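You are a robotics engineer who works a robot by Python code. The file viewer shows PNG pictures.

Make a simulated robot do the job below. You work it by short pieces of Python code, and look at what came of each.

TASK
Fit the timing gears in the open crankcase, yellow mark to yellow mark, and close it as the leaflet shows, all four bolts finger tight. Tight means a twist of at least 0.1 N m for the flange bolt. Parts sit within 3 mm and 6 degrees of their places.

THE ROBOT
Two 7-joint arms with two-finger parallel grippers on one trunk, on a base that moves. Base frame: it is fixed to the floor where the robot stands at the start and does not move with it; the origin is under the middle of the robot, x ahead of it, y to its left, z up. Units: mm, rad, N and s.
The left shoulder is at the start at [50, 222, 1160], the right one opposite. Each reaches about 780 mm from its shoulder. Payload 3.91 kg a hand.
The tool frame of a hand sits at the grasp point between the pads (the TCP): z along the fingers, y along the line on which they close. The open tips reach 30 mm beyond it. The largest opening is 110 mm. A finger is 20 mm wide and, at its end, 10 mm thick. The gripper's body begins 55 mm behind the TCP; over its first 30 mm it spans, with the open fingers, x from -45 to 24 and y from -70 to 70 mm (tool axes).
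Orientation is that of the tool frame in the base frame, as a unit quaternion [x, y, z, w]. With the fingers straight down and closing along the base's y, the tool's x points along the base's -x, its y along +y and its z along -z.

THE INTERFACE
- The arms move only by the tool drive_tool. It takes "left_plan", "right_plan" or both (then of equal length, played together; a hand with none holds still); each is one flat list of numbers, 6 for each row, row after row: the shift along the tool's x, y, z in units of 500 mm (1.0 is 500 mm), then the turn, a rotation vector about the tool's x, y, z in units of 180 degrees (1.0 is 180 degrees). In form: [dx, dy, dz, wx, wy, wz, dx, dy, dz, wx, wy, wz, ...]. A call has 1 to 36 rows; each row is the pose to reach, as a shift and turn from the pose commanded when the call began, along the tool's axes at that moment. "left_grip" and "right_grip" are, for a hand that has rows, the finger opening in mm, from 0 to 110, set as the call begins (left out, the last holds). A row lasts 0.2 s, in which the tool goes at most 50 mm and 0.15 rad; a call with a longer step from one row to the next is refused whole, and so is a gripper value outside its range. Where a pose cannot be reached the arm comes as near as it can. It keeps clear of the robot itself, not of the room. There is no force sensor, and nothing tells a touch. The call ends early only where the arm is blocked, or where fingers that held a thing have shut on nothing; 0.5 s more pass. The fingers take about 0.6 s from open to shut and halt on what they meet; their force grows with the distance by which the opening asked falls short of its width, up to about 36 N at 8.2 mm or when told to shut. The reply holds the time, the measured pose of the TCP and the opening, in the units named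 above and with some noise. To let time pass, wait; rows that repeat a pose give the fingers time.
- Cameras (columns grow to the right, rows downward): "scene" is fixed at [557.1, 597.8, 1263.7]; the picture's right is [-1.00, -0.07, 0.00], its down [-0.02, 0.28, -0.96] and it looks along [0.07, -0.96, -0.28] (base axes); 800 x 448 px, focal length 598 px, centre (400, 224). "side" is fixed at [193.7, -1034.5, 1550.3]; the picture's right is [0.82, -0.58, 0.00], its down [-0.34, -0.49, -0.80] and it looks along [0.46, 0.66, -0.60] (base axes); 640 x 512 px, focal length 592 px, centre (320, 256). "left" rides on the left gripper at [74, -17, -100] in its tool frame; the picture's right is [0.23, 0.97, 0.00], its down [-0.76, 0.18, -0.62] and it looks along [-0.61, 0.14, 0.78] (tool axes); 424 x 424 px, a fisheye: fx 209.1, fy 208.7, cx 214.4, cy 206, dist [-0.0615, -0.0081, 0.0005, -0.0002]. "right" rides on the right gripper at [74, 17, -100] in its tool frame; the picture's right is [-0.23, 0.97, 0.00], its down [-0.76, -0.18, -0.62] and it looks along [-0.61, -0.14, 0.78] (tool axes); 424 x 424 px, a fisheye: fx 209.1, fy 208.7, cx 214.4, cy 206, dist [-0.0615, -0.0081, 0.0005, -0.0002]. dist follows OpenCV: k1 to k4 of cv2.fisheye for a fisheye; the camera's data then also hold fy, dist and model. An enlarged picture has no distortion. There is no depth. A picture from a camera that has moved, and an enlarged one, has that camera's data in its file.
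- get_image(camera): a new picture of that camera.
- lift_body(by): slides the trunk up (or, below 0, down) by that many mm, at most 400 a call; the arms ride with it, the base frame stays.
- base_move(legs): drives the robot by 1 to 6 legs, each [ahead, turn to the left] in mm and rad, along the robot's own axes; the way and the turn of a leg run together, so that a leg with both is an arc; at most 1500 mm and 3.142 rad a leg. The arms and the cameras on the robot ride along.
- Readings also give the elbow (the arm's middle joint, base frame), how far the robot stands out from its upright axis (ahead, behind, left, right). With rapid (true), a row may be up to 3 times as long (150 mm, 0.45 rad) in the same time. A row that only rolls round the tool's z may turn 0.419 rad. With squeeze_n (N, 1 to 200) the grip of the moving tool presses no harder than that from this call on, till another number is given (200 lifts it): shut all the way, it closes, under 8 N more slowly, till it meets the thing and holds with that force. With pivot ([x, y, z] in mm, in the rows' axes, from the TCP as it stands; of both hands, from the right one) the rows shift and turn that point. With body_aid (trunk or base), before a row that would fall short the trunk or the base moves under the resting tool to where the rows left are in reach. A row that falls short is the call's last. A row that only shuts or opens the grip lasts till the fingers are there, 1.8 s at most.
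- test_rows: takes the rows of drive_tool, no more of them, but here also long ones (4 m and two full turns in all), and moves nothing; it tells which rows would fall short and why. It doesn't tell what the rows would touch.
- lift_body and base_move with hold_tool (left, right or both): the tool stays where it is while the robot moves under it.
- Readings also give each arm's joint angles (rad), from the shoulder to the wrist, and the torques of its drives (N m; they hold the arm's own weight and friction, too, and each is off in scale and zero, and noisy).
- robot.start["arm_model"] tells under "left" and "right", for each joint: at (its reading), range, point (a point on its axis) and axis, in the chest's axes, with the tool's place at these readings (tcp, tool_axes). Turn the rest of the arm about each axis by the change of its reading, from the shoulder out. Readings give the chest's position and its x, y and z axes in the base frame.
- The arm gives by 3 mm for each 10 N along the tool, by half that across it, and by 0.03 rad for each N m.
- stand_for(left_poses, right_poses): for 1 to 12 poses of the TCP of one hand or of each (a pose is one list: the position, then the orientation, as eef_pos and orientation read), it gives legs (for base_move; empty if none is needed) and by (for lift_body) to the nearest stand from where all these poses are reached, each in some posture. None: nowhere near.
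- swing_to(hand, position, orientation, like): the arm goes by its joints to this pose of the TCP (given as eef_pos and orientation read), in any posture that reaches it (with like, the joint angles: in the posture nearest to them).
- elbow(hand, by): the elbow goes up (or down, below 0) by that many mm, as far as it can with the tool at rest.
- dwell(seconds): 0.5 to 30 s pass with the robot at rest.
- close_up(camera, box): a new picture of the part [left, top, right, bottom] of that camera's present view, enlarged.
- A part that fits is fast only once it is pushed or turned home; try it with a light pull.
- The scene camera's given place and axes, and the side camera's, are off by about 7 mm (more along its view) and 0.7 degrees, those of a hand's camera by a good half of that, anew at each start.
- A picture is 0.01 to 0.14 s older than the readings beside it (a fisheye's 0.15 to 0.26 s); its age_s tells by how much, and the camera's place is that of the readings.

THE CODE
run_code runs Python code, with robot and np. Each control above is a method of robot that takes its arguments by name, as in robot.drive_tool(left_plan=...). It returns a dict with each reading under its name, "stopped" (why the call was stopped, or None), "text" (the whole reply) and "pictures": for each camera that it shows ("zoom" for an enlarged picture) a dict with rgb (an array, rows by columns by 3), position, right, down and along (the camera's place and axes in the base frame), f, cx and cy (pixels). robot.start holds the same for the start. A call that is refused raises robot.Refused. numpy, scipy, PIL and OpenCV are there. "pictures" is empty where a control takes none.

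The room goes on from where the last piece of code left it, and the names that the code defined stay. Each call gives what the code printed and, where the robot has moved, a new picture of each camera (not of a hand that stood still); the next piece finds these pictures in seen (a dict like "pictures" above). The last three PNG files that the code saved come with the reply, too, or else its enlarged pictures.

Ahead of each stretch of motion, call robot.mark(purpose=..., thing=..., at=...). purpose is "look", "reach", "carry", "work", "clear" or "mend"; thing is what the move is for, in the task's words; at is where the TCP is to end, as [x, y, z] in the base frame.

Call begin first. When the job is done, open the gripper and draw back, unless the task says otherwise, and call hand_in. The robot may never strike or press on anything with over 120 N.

Request:
begin()

```text
The code runs in /workdir/runs/start0.
t: 0.0
left_eef_pos: [403.0, 14.0, 1209.7]
left_orientation: [-0.001, 1.0, -0.001, 0.0]
left_gripper_width: 110.3
left_joint angles: [2.014, 0.208, -1.349, 1.386, -1.175, 1.936, -1.84]
left_joint torques: [11.83, 1.47, 5.11, -1.73, 0.04, 0.02, 0.07]
left_elbow: [315.7, 265.6, 1290.4]
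right_eef_pos: [307.4, -261.6, 1183.0]
right_orientation: [0.0, 1.0, 0.0, 0.0]
right_gripper_width: 110.0
right_joint angles: [-0.052, 2.306, 0.522, 2.056, -0.731, 1.545, -2.443]
right_joint torques: [6.2, 4.97, 3.14, -4.03, 0.04, -0.03, -0.04]
right_elbow: [76.3, -435.9, 1366.5]
trunk travel left (down, up): [-402.0, 81.0]
robot x, y, heading: [1.4, -2.2, -0.007]
stands out: [448.0, 293.0, 330.0, 511.0]
chest position: [-0.6, 0.6, 1158.9]
chest axes: [[1.0, 0.0, 0.0], [0.0, 1.0, 0.0], [0.0, 0.0, 1.0]]
at 0 s; pictures: scene, right, left, side
```

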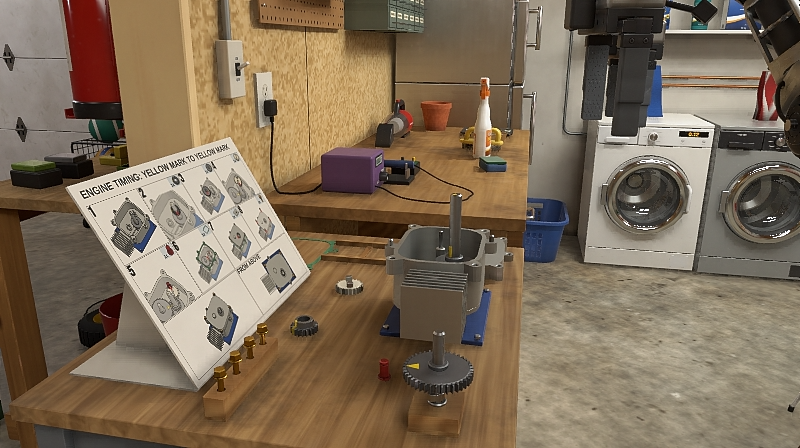

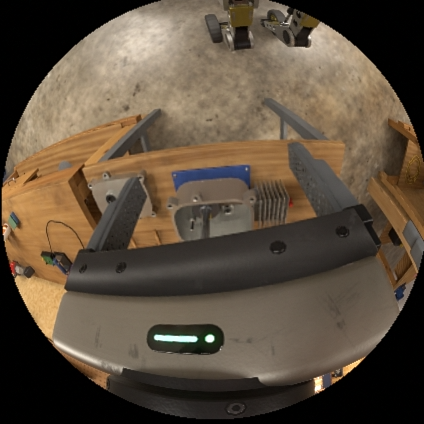

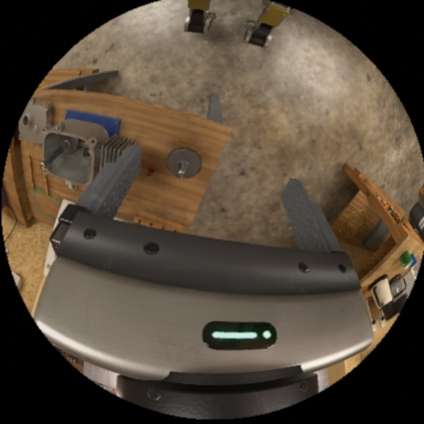

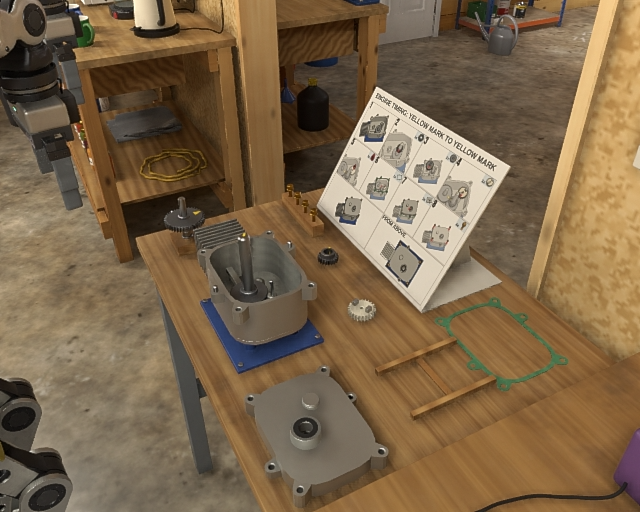

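```python
from PIL import Image
import cv2
def cu(cam, box, name=None):
    r = robot.close_up(camera=cam, box=box)
    p = r['pictures']['zoom']
    if name: Image.fromarray(p['rgb']).save(name)
    return p
p=cu('scene',[60,130,320,400],'a.png'); print(p['rgb'].shape, {k:v for k,v in p.items() if k!='rgb'})
p=cu('side',[310,80,520,320],'b.png'); print(p['rgb'].shape)
print(robot.start.keys()); print(robot.start['arm_model'])
```

```text
(448, 800, 3) {'position': array([ 557.1,  597.8, 1263.7]), 'right': array([-0.9976, -0.0686,  0.    ]), 'down': array([-0.0192,  0.2792, -0.96  ]), 'along': array([ 0.0658, -0.9578, -0.2799]), 'f': 992.4, 'cx': 663.7, 'cy': 156.0, 'age_s': 0.02}
(512, 640, 3)
dict_keys(['stopped', 'text', 't', 'left_eef_pos', 'left_orientation', 'left_gripper_width', 'left_joint angles', 'left_joint torques', 'left_elbow', 'right_eef_pos', 'right_orientation', 'right_gripper_width', 'right_joint angles', 'right_joint torques', 'right_elbow', 'trunk travel left (down, up)', 'robot x, y, heading', 'stands out', 'chest position', 'chest axes', 'pictures', 'arm_model'])
{'left': {'at': [2.01411, 0.20735, -1.34931, 1.38597, -1.17478, 1.93557, -1.8394], 'range': [[-1.15192, 2.96706], [-0.40143, 2.56563], [-2.56563, 2.56563], [0.03491, 2.51327], [-2.86234, 2.86234], [-2.00713, 2.00713], [-3.00197, 3.00197]], 'point': [[50.0, 157.8, 0.0], [50.0, 222.2, 0.0], [128.9, 240.6, 37.5], [314.8, 264.4, 130.6], [354.7, 188.9, 170.7], [403.3, 12.6, 240.6], [403.3, 12.6, 185.6]], 'axis': [[0.0, -1.0, 0.0], [-0.429, 0.0, 0.9033], [-0.884, -0.2058, -0.4198], [0.4593, -0.2149, -0.8619], [-0.2481, 0.9006, -0.3568], [0.9641, 0.2655, 0.0], [0.0, 0.0001, 1.0]], 'slides': [False, False, False, False, False, False, False], 'tcp': [403.3, 12.5, 50.6], 'tool_axes': [[-1.0, -0.0002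, 0.0], [-0.0002, 1.0, -0.0001], [0.0, -0.0001, -1.0]]}, 'right': {'at': [-0.05166, 2.30575, 0.52273, 2.05652, -0.73112, 1.54531, -2.44381], 'range': [[-1.15192, 2.96706], [-0.40143, 2.56563], [-2.56563, 2.56563], [0.03491, 2.51327], [-2.86234, 2.86234], [-2.00713, 2.00713], [-3.00197, 3.00197]], 'point': [[50.0, -157.8, 0.0], [50.0, -222.2, 0.0], [53.1, -288.5, 59.8], [78.0, -436.3, 205.8], [157.4, -387.1, 218.4], [307.5, -261.3, 213.4], [307.5, -261.3, 158.4]], 'axis': [[0.0, -1.0, 0.0], [-0.9987, 0.0, 0.0516], [0.0346, -0.7418, 0.6697], [-0.4654, 0.5811, 0.6677], [0.766, 0.6424, -0.0252], [-0.6426, 0.7662, 0.0003], [0.0, 0.0004, -1.0]], 'slides': [False, False, False, False, False, False, False], 'tcp': [307.5, -261.2, 23.4], 'tool_axes': [[-1.0, 0.0, 0.0], [0.0, 1.0, 0.0004], [0.0, 0.0004, -1.0]]}}
at 0 s; pictures: a.png, b.png
```

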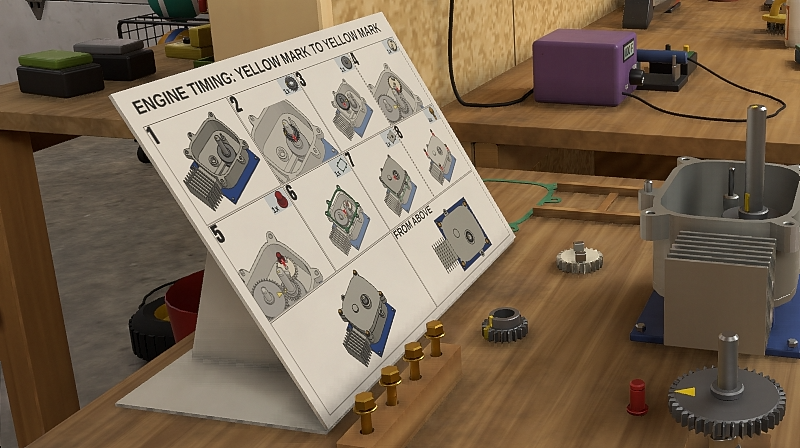

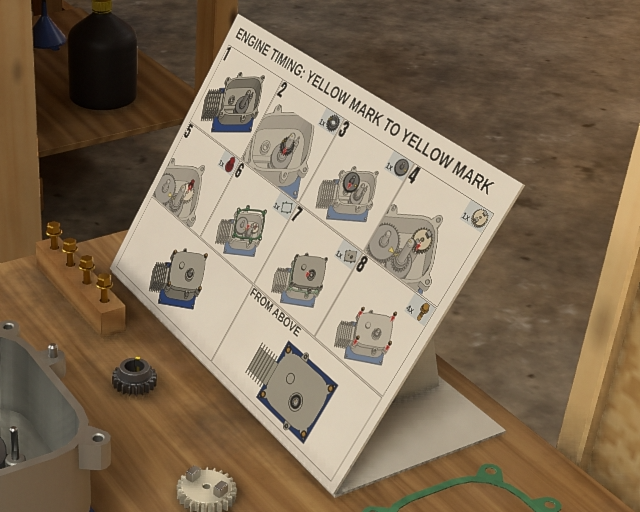

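```python
def ray(p,u,v):
    d = np.array(p['along'])+np.array(p['right'])*(u-p['cx'])/p['f']+np.array(p['down'])*(v-p['cy'])/p['f']
    return np.array(p['position'],float), d/np.linalg.norm(d)
def proj(p,X):
    d=np.array(X,float)-np.array(p['position'])
    z=d@np.array(p['along'])
    return np.stack([p['cx']+p['f']*(d@np.array(p['right']))/z, p['cy']+p['f']*(d@np.array(p['down']))/z],-1)
def tri(*rs):
    A=np.zeros((3,3));b=np.zeros(3)
    for o,d in rs:
        M=np.eye(3)-np.outer(d,d);A+=M;b+=M@o
    X=np.linalg.solve(A,b)
    return X,[round(float(np.linalg.norm(np.cross(X-o,d))),1) for o,d in rs]
def onz(r,z):
    o,d=r; return o+d*(z-o[2])/d[2]
S0=robot.start['pictures']
def mosaic(cam,box,sc=6):
    P=S0[cam]; H,W=P['rgb'].shape[:2]
    w,h=W/sc,H/sc
    out=np.zeros((int((box[3]-box[1])*sc),int((box[2]-box[0])*sc),3),np.uint8)
    y=box[1]
    while y<box[3]:
        x=box[0]
        while x<box[2]:
            x0=min(x,W-w);y0=min(y,H-h)
            p=cu(cam,[x0,y0,x0+w,y0+h])
            k=p['f']/P['f']
            # map
            a=sc/k
            M=np.array([[a,0,(P['cx']-box[0])*sc-a*p['cx']],[0,a,(P['cy']-box[1])*sc-a*p['cy']]])
            im=cv2.warpAffine(p['rgb'],M,(out.shape[1],out.shape[0]),flags=cv2.INTER_CUBIC)
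            m=cv2.warpAffine(np.ones(p['rgb'].shape[:2],np.uint8),M,(out.shape[1],out.shape[0]),flags=cv2.INTER_NEAREST)
            m=cv2.erode(m,np.ones((5,5),np.uint8))
            out[m>0]=im[m>0]
            x+=w-3
        y+=h-3
    q={k:P[k] for k in ['position','right','down','along']}
    q.update(f=P['f']*sc,cx=(P['cx']-box[0])*sc,cy=(P['cy']-box[1])*sc,rgb=out)
    return q
ms=mosaic('side',[310,80,520,320])
mc=mosaic('scene',[60,130,320,400])
src=np.float32([[377,86],[511,166],[423,312],[317,209]]); src=(src-[310,80])*6
dst=np.float32([[0,0],[1800,0],[1800,1300],[0,1300]])
A=cv2.warpPerspective(ms['rgb'],cv2.getPerspectiveTransform(np.float32(src),dst),(1800,1300),flags=cv2.INTER_CUBIC)
Image.fromarray(A).save('a.png')
src=np.float32([[66,187],[231,137],[311,275],[197,391]]); src=(src-[60,130])*6
B=cv2.warpPerspective(mc['rgb'],cv2.getPerspectiveTransform(np.float32(src),dst),(1800,1300),flags=cv2.INTER_CUBIC)
Image.fromarray(B).save('b.png')
```

```text
at 0 s; pictures: a.png, b.png
```

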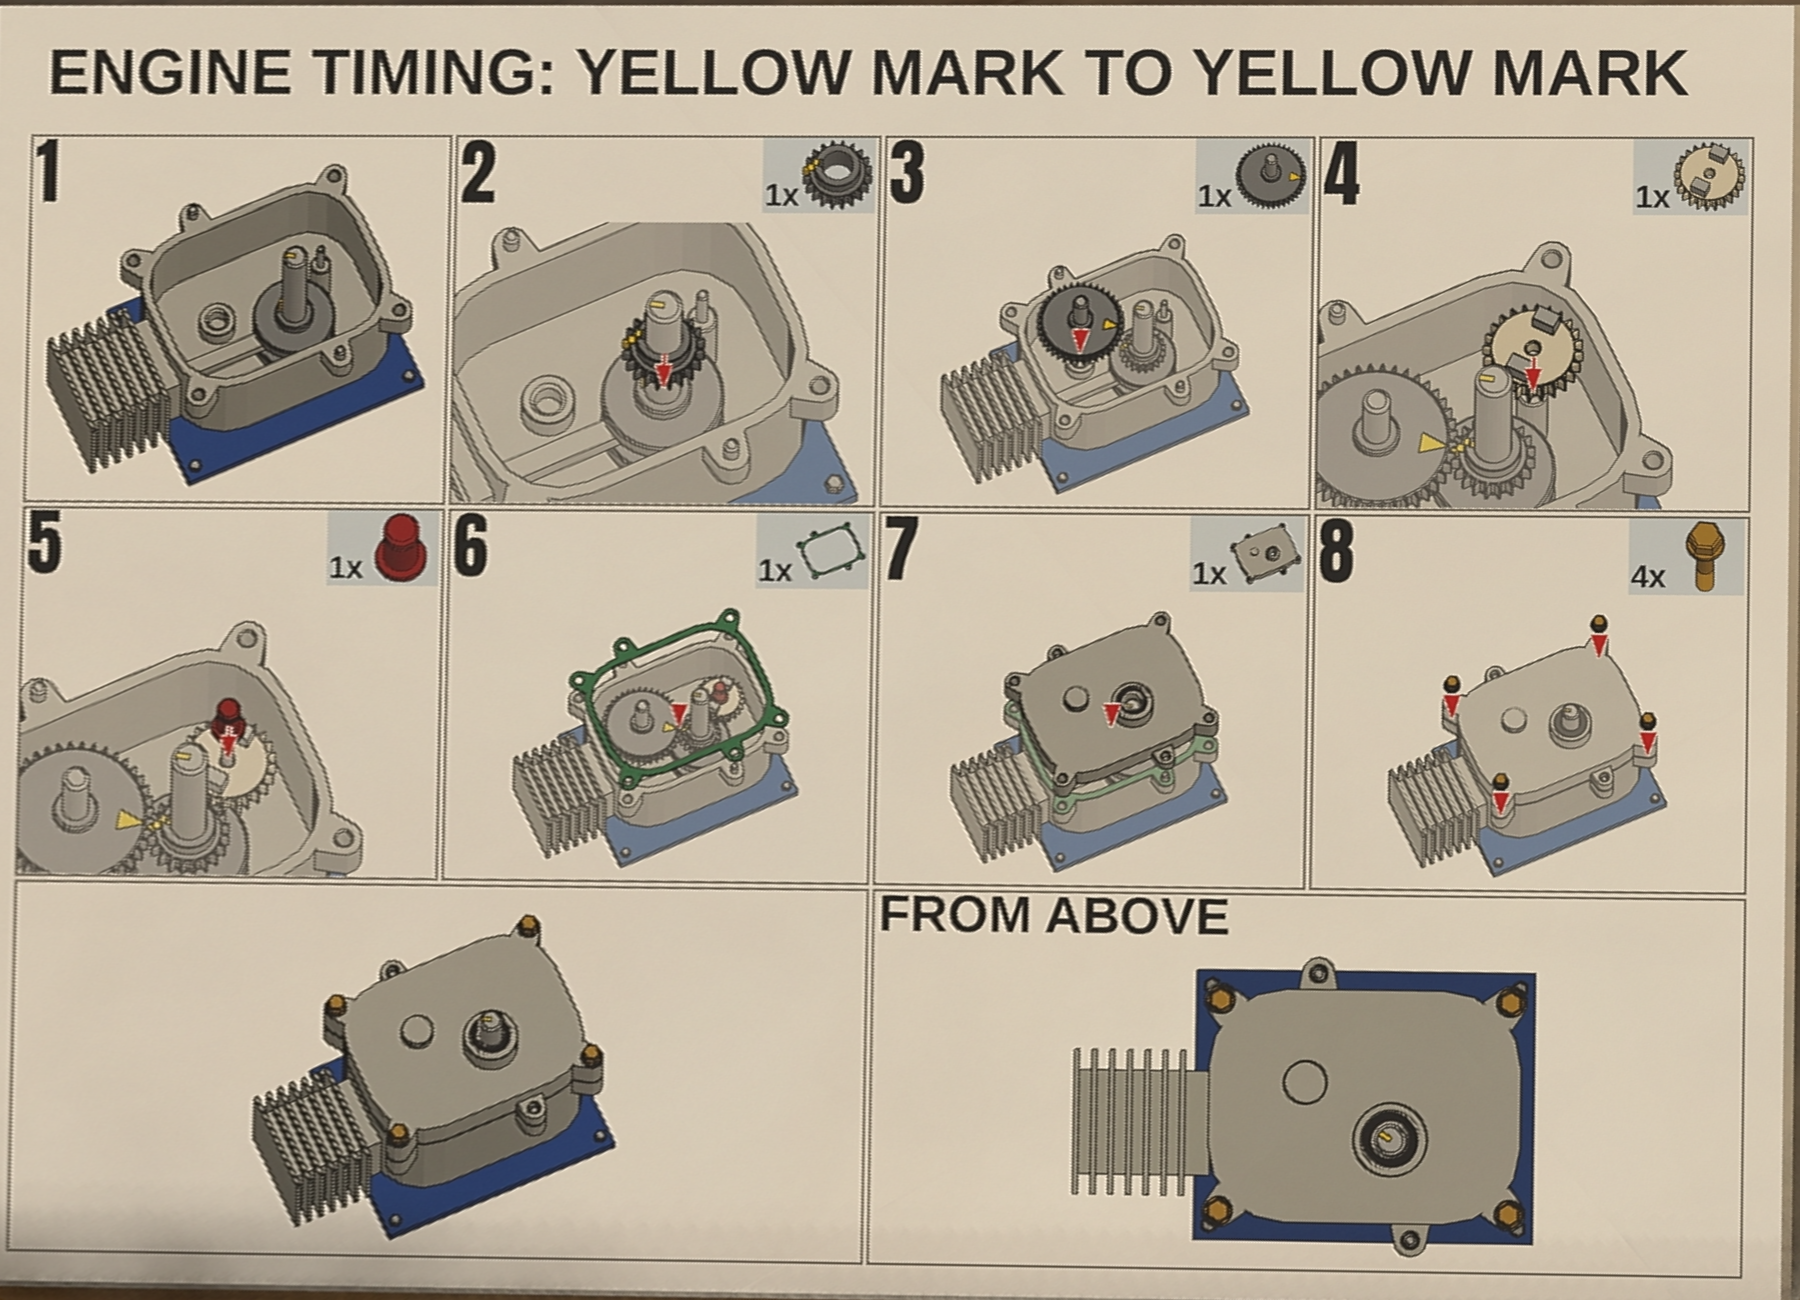

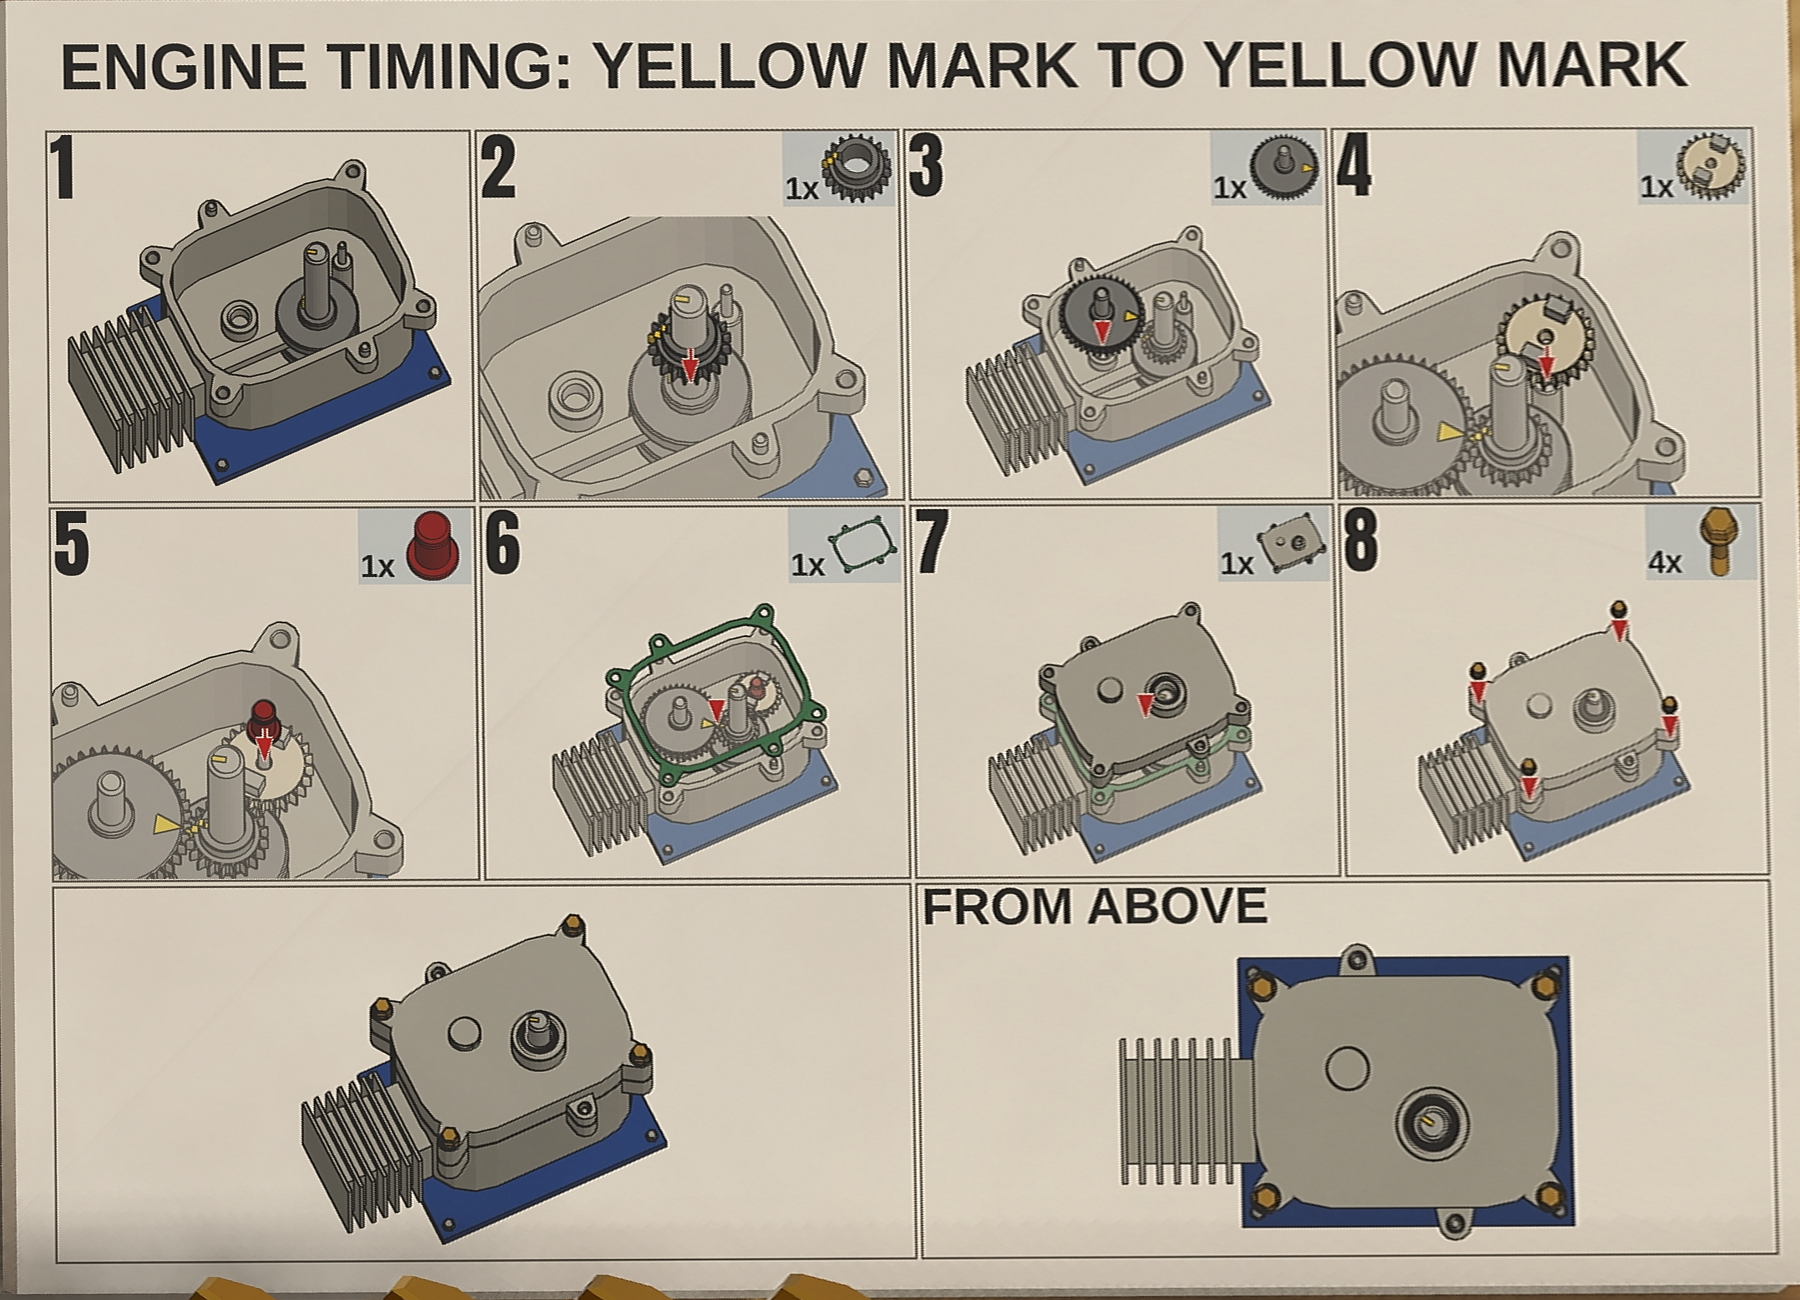

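```python
MS=mosaic('side',[130,170,590,512]); MC=mosaic('scene',[180,180,540,448])
def crop(q,box,name=None,s=1,grid=0):
    x0,y0,x1,y1=box
    im=q['rgb'][y0:y1,x0:x1]
    if s!=1: im=cv2.resize(im,None,fx=s,fy=s,interpolation=cv2.INTER_CUBIC)
    r=dict(q); r.update(rgb=im,f=q['f']*s,cx=(q['cx']-x0)*s,cy=(q['cy']-y0)*s)
    if name: Image.fromarray(im).save(name)
    return r
s1=crop(MS,[150,30,1550,1280],'a.png')
s2=crop(MS,[650,700,2700,2052],'b.png')
c1=crop(MC,[100,50,2100,1600],'c.png')
```

```text
at 0 s; pictures: a.png, c.png
```

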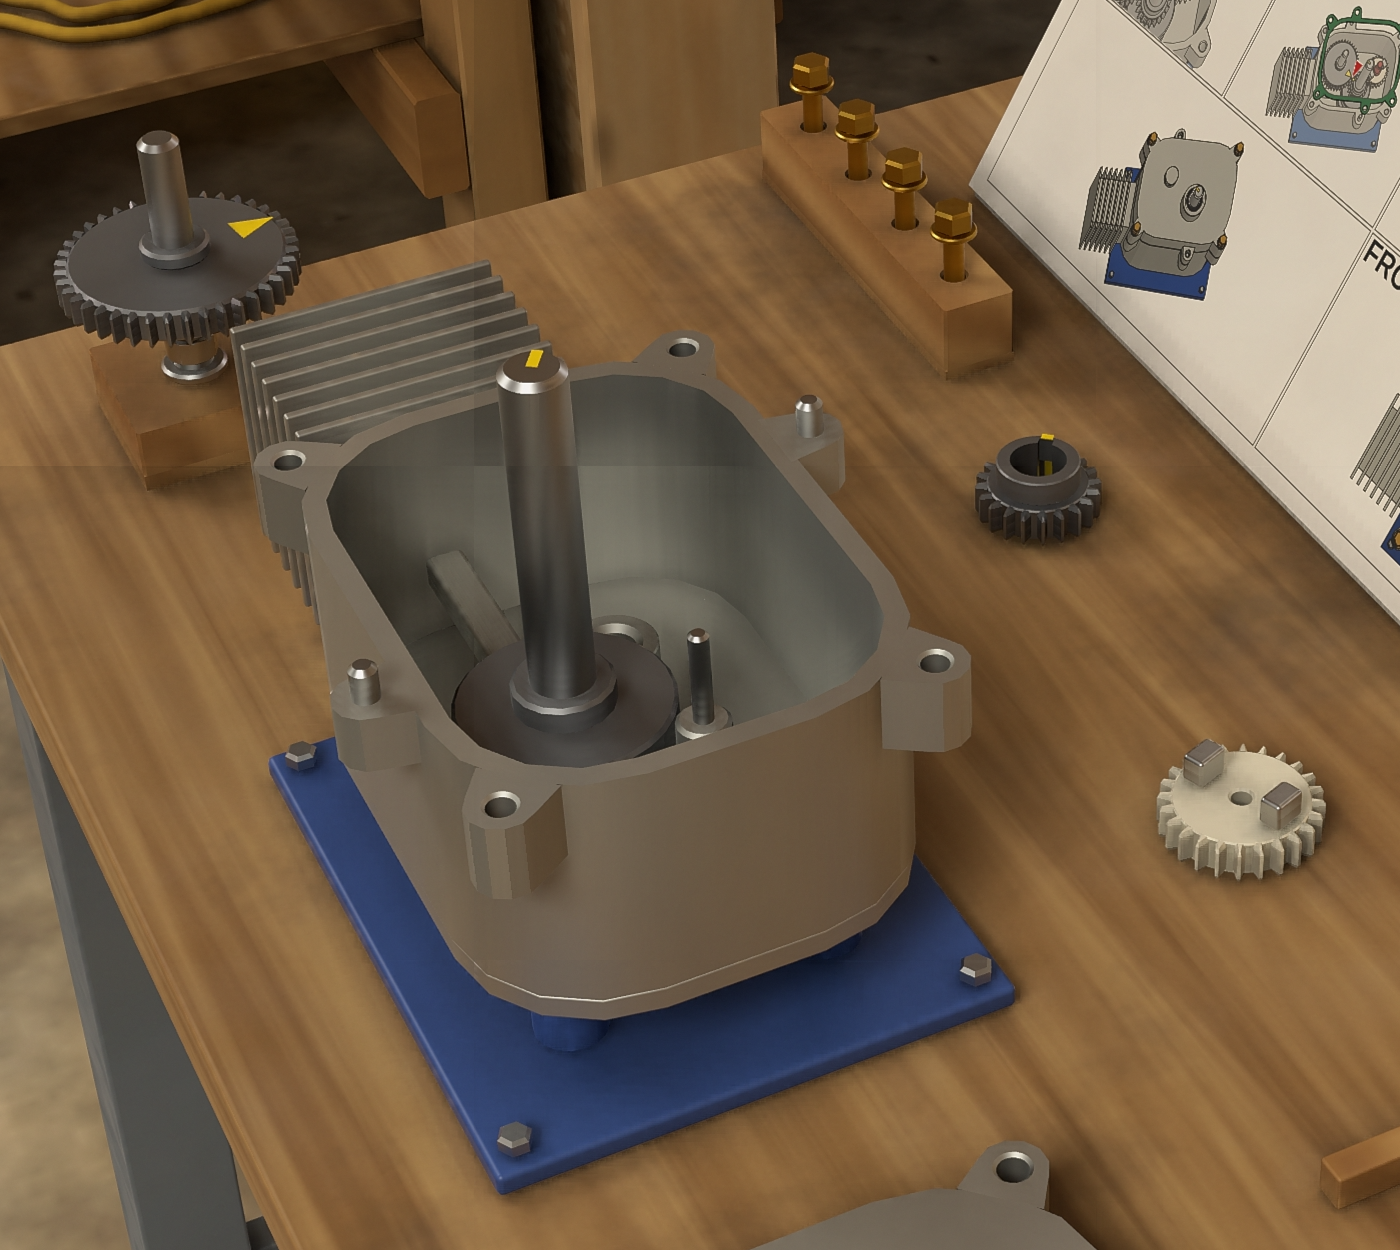

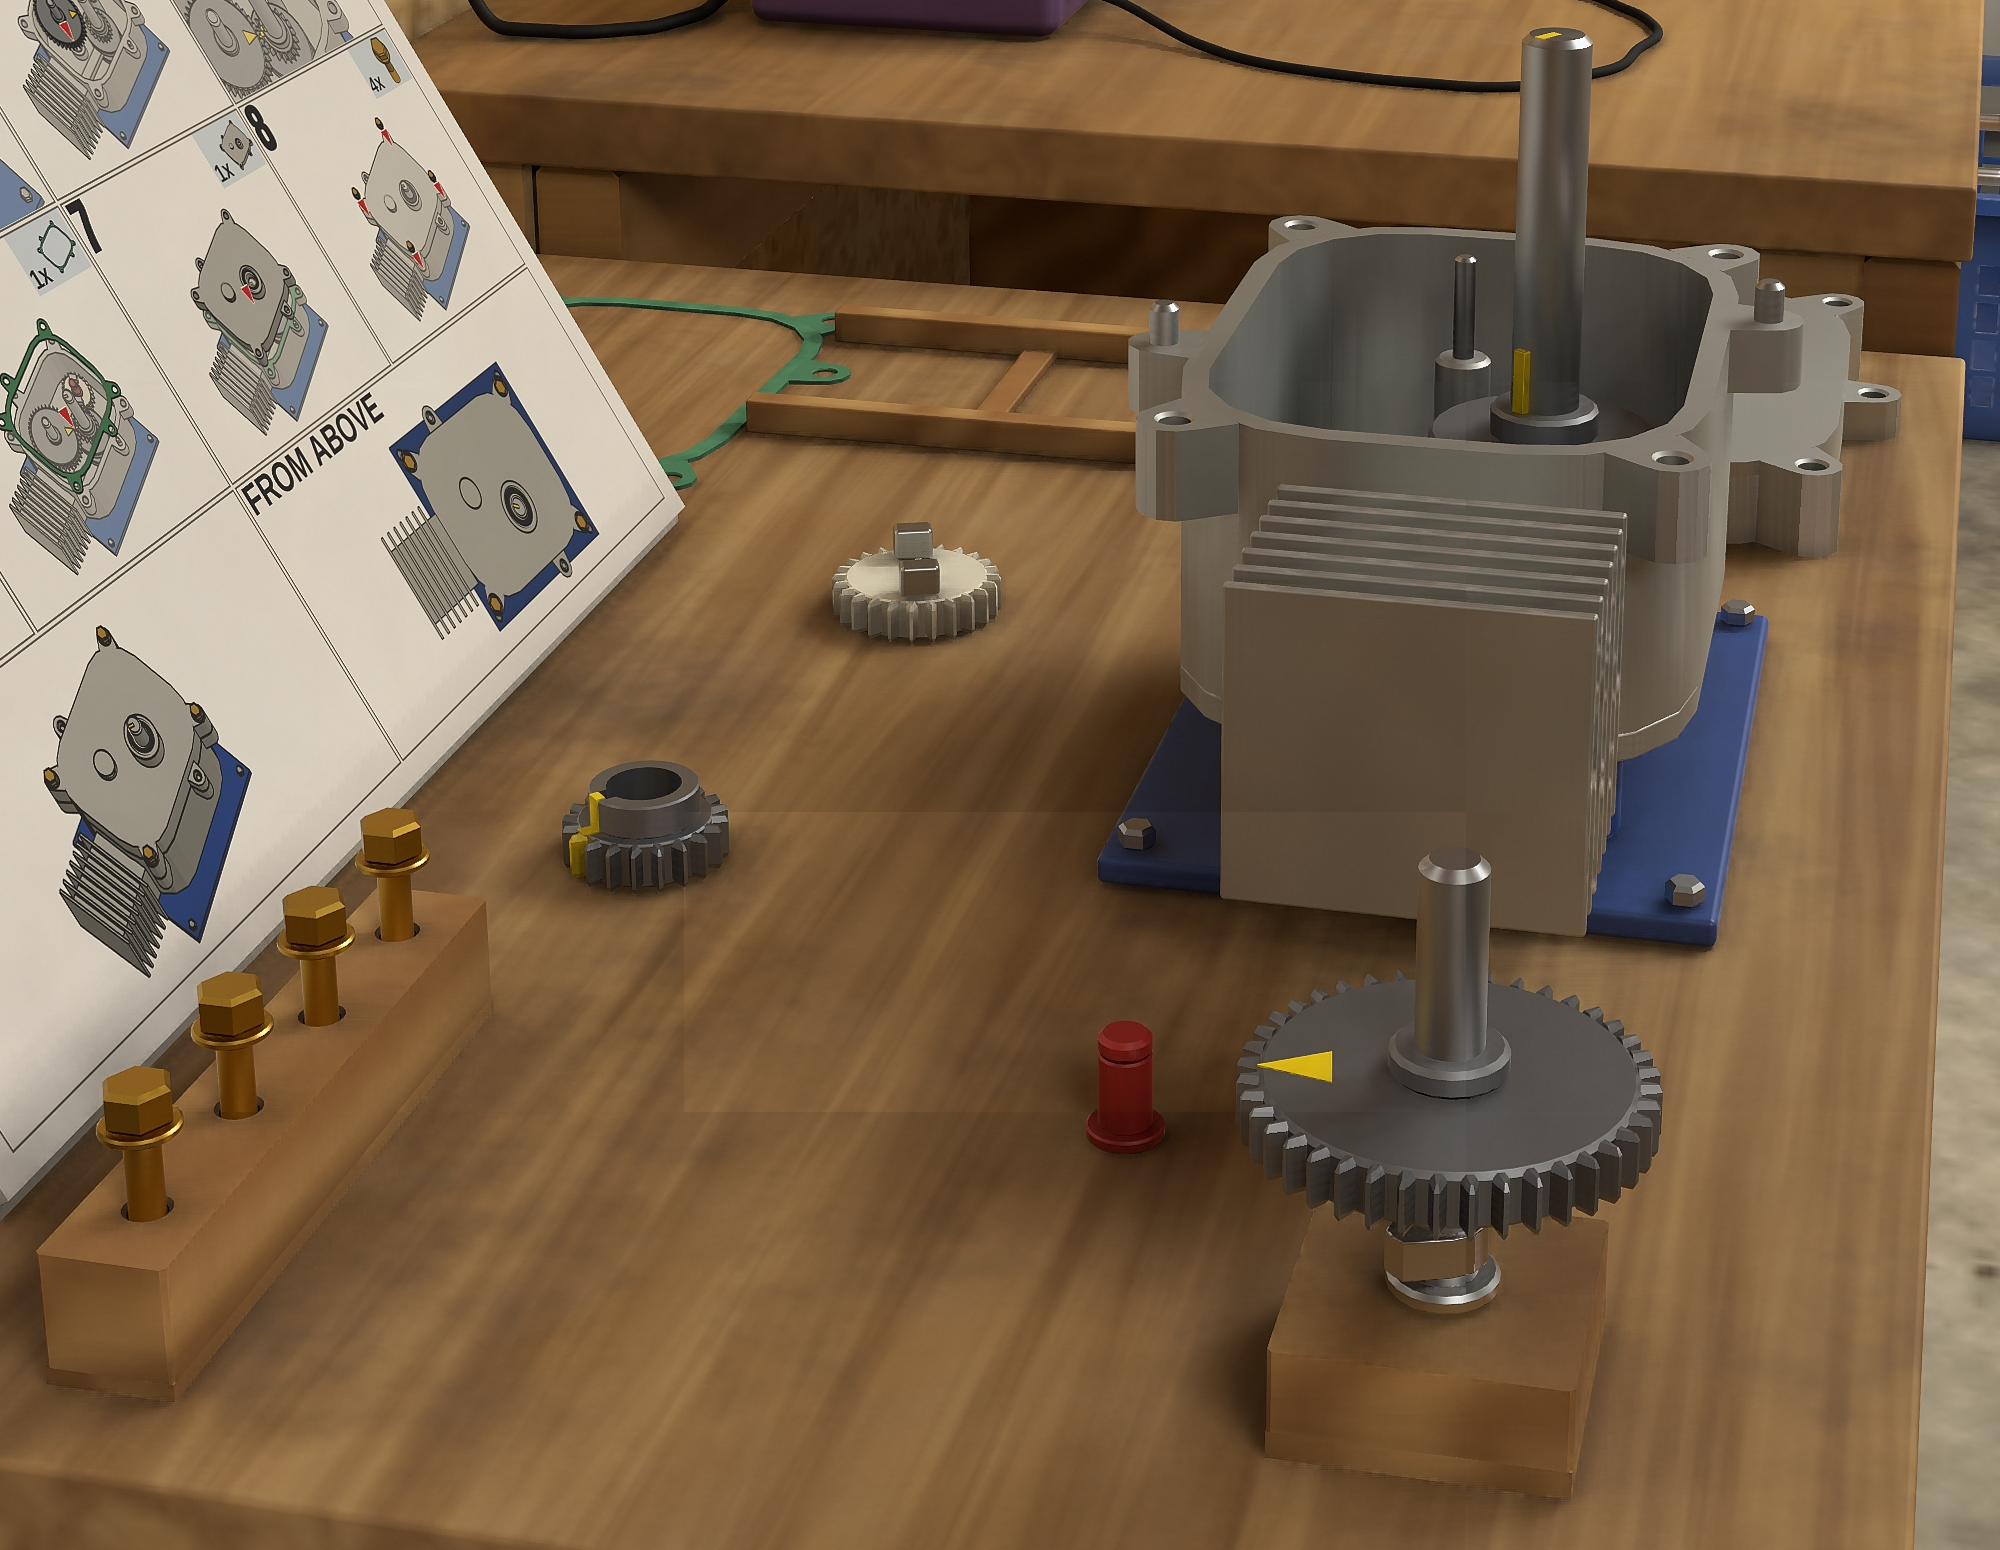

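View /workdir/runs/start0/b.png

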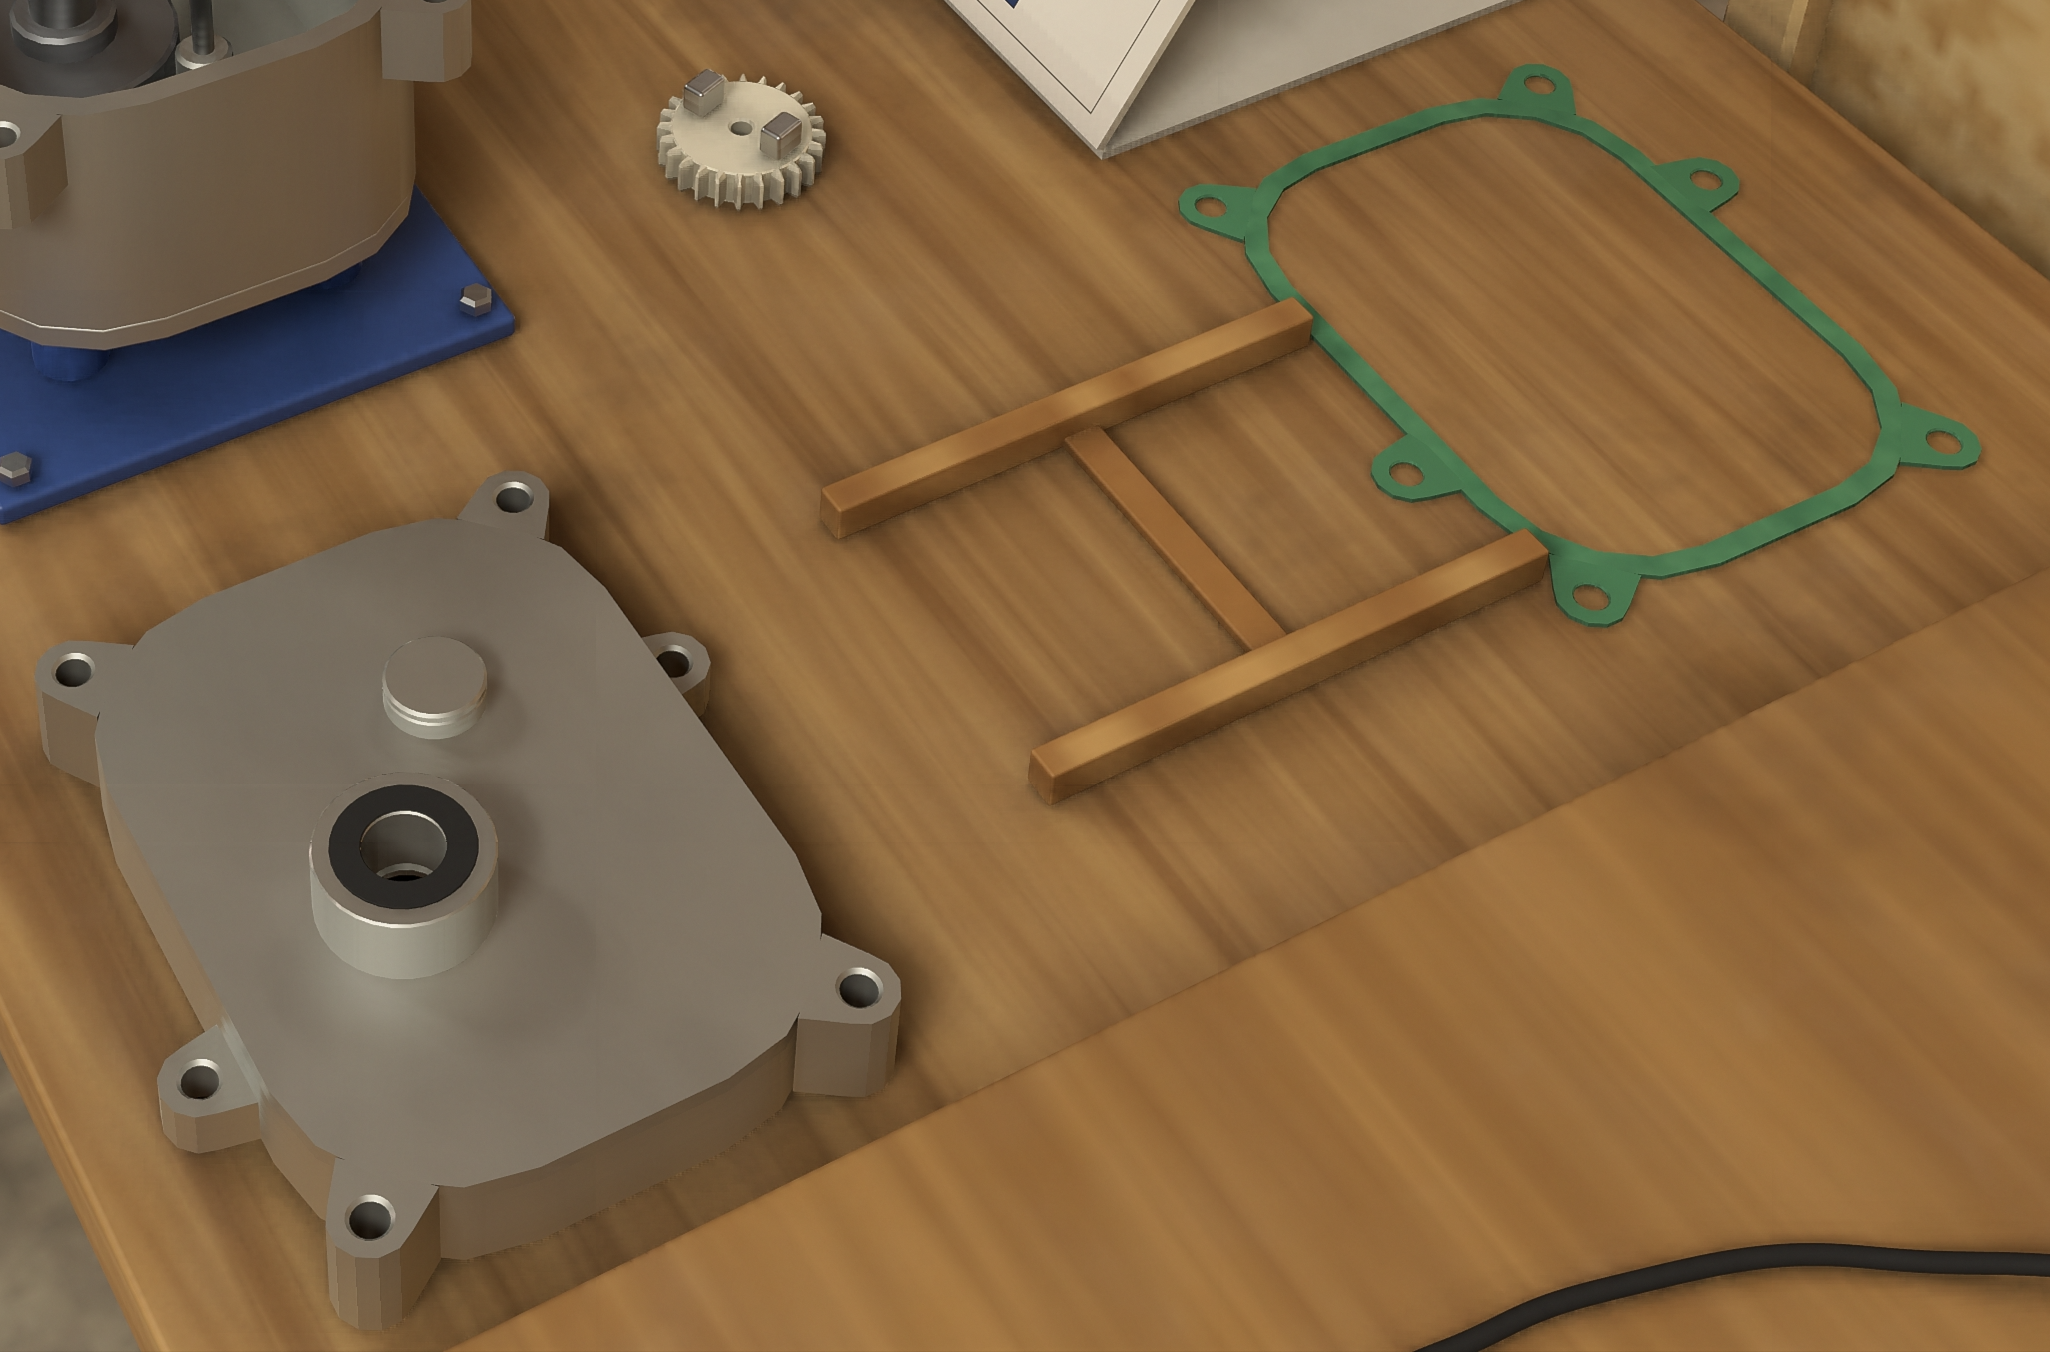

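```python
r0=cu('right',[150,150,280,260],'a.png'); print({k:v for k,v in r0.items() if k!='rgb'}, r0['rgb'].shape)
l0=cu('left',[30,100,130,200],'b.png'); print({k:v for k,v in l0.items() if k!='rgb'})
l1=cu('left',[120,135,220,235],'c.png'); print({k:v for k,v in l1.items() if k!='rgb'})
for c in S0: print(c,{k:v for k,v in S0[c].items() if k!='rgb'})
```

```text
{'position': array([ 235. , -245.1, 1281.7]), 'right': array([0.2274, 0.9737, 0.001 ]), 'down': array([ 0.762 , -0.1785,  0.6226]), 'along': array([ 0.6063, -0.1409, -0.7826]), 'f': 635.2, 'cx': 209.7, 'cy': 215.2, 'age_s': 0.219} (424, 424, 3)
{'position': array([ 328.8,   -3.7, 1310.9]), 'right': array([-0.2285,  0.9735,  0.0027]), 'down': array([0.7619, 0.1771, 0.6231]), 'along': array([ 0.6062,  0.1444, -0.7822]), 'f': 315.5, 'cx': 560.2, 'cy': 378.1, 'age_s': 0.195}
{'position': array([ 328.8,   -3.7, 1310.9]), 'right': array([-0.2285,  0.9735,  0.0027]), 'down': array([0.7619, 0.1771, 0.6231]), 'along': array([ 0.6062,  0.1444, -0.7822]), 'f': 772.5, 'cx': 402.1, 'cy': 304.2, 'age_s': 0.195}
scene {'position': array([ 557.1,  597.8, 1263.7]), 'right': array([-0.9976, -0.0686,  0.    ]), 'down': array([-0.0192,  0.2792, -0.96  ]), 'along': array([ 0.0658, -0.9578, -0.2799]), 'f': 598.1, 'cx': 400.0, 'cy': 224.0, 'age_s': 0.02}
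right {'position': array([ 235. , -245.1, 1281.7]), 'right': array([0.2274, 0.9737, 0.001 ]), 'down': array([ 0.762 , -0.1785,  0.6226]), 'along': array([ 0.6063, -0.1409, -0.7826]), 'f': 209.1, 'cx': 214.4, 'cy': 206.0, 'fy': 208.7, 'dist': array([-0.0615, -0.0081,  0.0005, -0.0002]), 'model': 'fisheye', 'age_s': 0.219}
left {'position': array([ 328.8,   -3.7, 1310.9]), 'right': array([-0.2285,  0.9735,  0.0027]), 'down': array([0.7619, 0.1771, 0.6231]), 'along': array([ 0.6062,  0.1444, -0.7822]), 'f': 209.1, 'cx': 214.4, 'cy': 206.0, 'fy': 208.7, 'dist': array([-0.0615, -0.0081,  0.0005, -0.0002]), 'model': 'fisheye', 'age_s': 0.195}
side {'position': array([  193.7, -1034.5,  1550.3]), 'right': array([ 0.818 , -0.5753,  0.    ]), 'down': array([-0.3426, -0.4872, -0.8033]), 'along': array([ 0.4621,  0.657 , -0.5956]), 'f': 591.5, 'cx': 320.0, 'cy': 256.0, 'age_s': 0.028}
at 0 s; pictures: a.png, b.png, c.png
```

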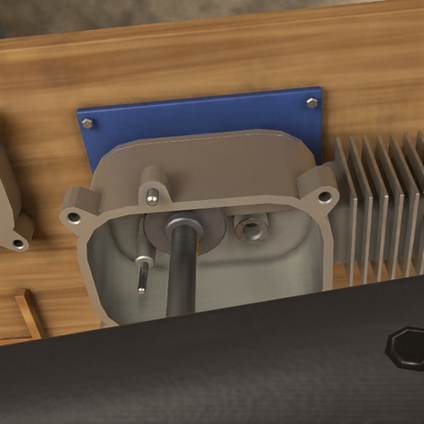

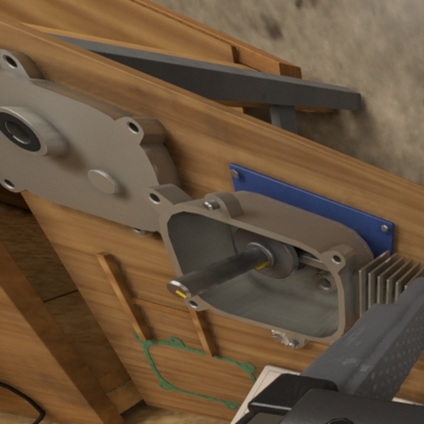

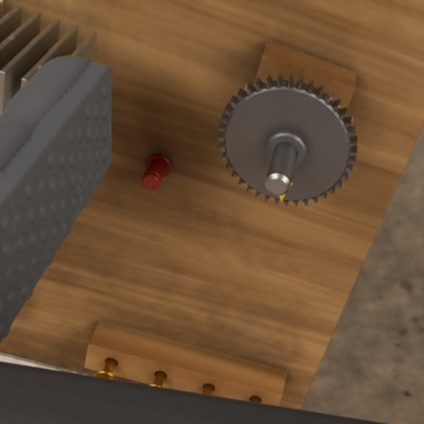

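```python
F={
'crank':[(s1,532,366),(c1,1558,36),(l0,176,290)],
'hA':[(s1,289,460),(c1,1671,458),(r0,325,197),(l0,337,260)],
'hB':[(s1,684,347),(c1,1172,418)],
'hC':[(s1,936,661),(c1,1299,225),(l0,193,304)],
'hD':[(s1,502,805),(c1,1725,254),(r0,73,217),(l0,155,198)],
'd1':[(s1,362,666),(c1,1771,282),(r0,152,199),(l0,208,205)],
'd2':[(s1,808,400),(c1,1164,303)],
'pin':[(s1,698,633),(c1,1465,257),(r0,141,291)],
'camtop':[(s1,157,139),(c1,1455,858),(l1,276,185)],
'b1':[(s1,811,62),(c1,138,1083)],'b2':[(s1,856,109),(c1,230,986)],'b3':[(s1,903,158),(c1,314,899)],'b4':[(s1,953,209),(c1,390,820)],
'cg':[(s1,1038,459),(c1,644,782)],
'pbA':[(s1,300,751),(c1,1686,883),(r0,312,104),(l0,385,228)],
'pbD':[(s1,514,1133),(c1,1738,606),(r0,87,124),(l0,235,174)],
'camtip':[(s1,274,218),(c1,1257,1066)],
'gd1':[(s2,1405,474),(c1,826,372),(l0,175,342)],
'cA':[(s2,73,670),(c1,1811,464),(r0,18,243),(l0,133,127)],
'cd1':[(s2,199,1080),(c1,1874,393),(l0,11,61)],
'cD':[(s2,370,1217),(c1,1838,301)],
'red':[(c1,1125,1032),(l1,151,181)],
'wg':[(s1,1241,798),(c1,917,575)],
}
for k,v in F.items():
    X,e=tri(*[ray(*o) for o in v]); X2,e2=tri(*[ray(*o) for o in v[:2]])
    print(k,X.round(1),e,X2.round(1),e2)
```

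```text
crank [ 532.2 -339.6 1028.8] [5.7, 12.0, 10.1] [ 528.9 -357.3 1036.1] [1.8, 1.8]
hA [ 502.8 -231.   947.6] [8.2, 13.3, 6.1, 7.9] [ 501.4 -251.3  953.9] [1.2, 1.2]
hB [ 625.7 -266.4  954.6] [3.6, 3.6] [ 625.7 -266.4  954.6] [3.6, 3.6]
hC [ 604.3 -420.3  949.9] [5.4, 12.8, 11.7] [ 601.5 -434.3  957.5] [3.2, 3.2]
hD [ 479.7 -400.4  947.7] [7.5, 14.5, 5.9, 8.7] [ 477.6 -419.3  957. ] [0.6, 0.6]
d1 [ 470.8 -340.9  958. ] [8.0, 14.5, 6.3, 8.6] [ 469.3 -361.2  966.7] [0.5, 0.5]
d2 [ 632.5 -324.9  966.6] [3.8, 3.8] [ 632.5 -324.9  966.6] [3.8, 3.8]
pin [ 553.5 -378.5  955.9] [6.8, 10.7, 10.7] [ 552.5 -393.4  961.6] [2.2, 2.2]
camtop [553.7 -30.3 941.5] [8.2, 9.8, 9.5] [552.9 -47.5 943. ] [2.3, 2.3]
b1 [817.1 -37.9 885. ] [6.2, 6.2] [817.1 -37.9 885. ] [6.2, 6.2]
b2 [811.3 -77.7 885.7] [6.3, 6.3] [811.3 -77.7 885.7] [6.3, 6.3]
b3 [ 805.5 -117.3  886.3] [6.3, 6.3] [ 805.5 -117.3  886.3] [6.3, 6.3]
b4 [ 799.9 -157.   886.8] [6.1, 6.1] [ 799.9 -157.   886.8] [6.1, 6.1]
cg [ 764.3 -257.5  851.4] [5.1, 5.1] [ 764.3 -257.5  851.4] [5.1, 5.1]
pbA [ 494.5 -225.   836.5] [8.8, 13.0, 5.6, 9.5] [ 494.4 -242.8  841.7] [0.8, 0.8]
pbD [ 470.5 -404.7  836.9] [7.9, 14.1, 5.7, 9.8] [ 469.5 -421.3  845.2] [0.3, 0.3]
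camtip [591.2 -44.4 897. ] [2.8, 2.8] [591.2 -44.4 897. ] [2.8, 2.8]
gd1 [ 785.9 -623.6  829.6] [5.1, 13.8, 13.8] [ 782.5 -633.   838.1] [4.5, 4.5]
cA [ 461.1 -475.   872.7] [34.3, 16.7, 67.3, 28.2] [ 441.3 -504.1  861.3] [0.0, 0.0]
cd1 [ 411.5 -601.3  839.3] [5.5, 12.7, 13.3] [ 409.9 -612.4  849.1] [0.9, 0.9]
cD [ 417.7 -670.7  864.5] [0.8, 0.8] [ 417.7 -670.7  864.5] [0.8, 0.8]
red [ 620.6 -107.9  864. ] [7.6, 7.6] [ 620.6 -107.9  864. ] [7.6, 7.6]
wg [ 717.7 -425.3  844.4] [4.1, 4.1] [ 717.7 -425.3  844.4] [4.1, 4.1]
at 0 s; pictures: none, as the robot has not moved
```

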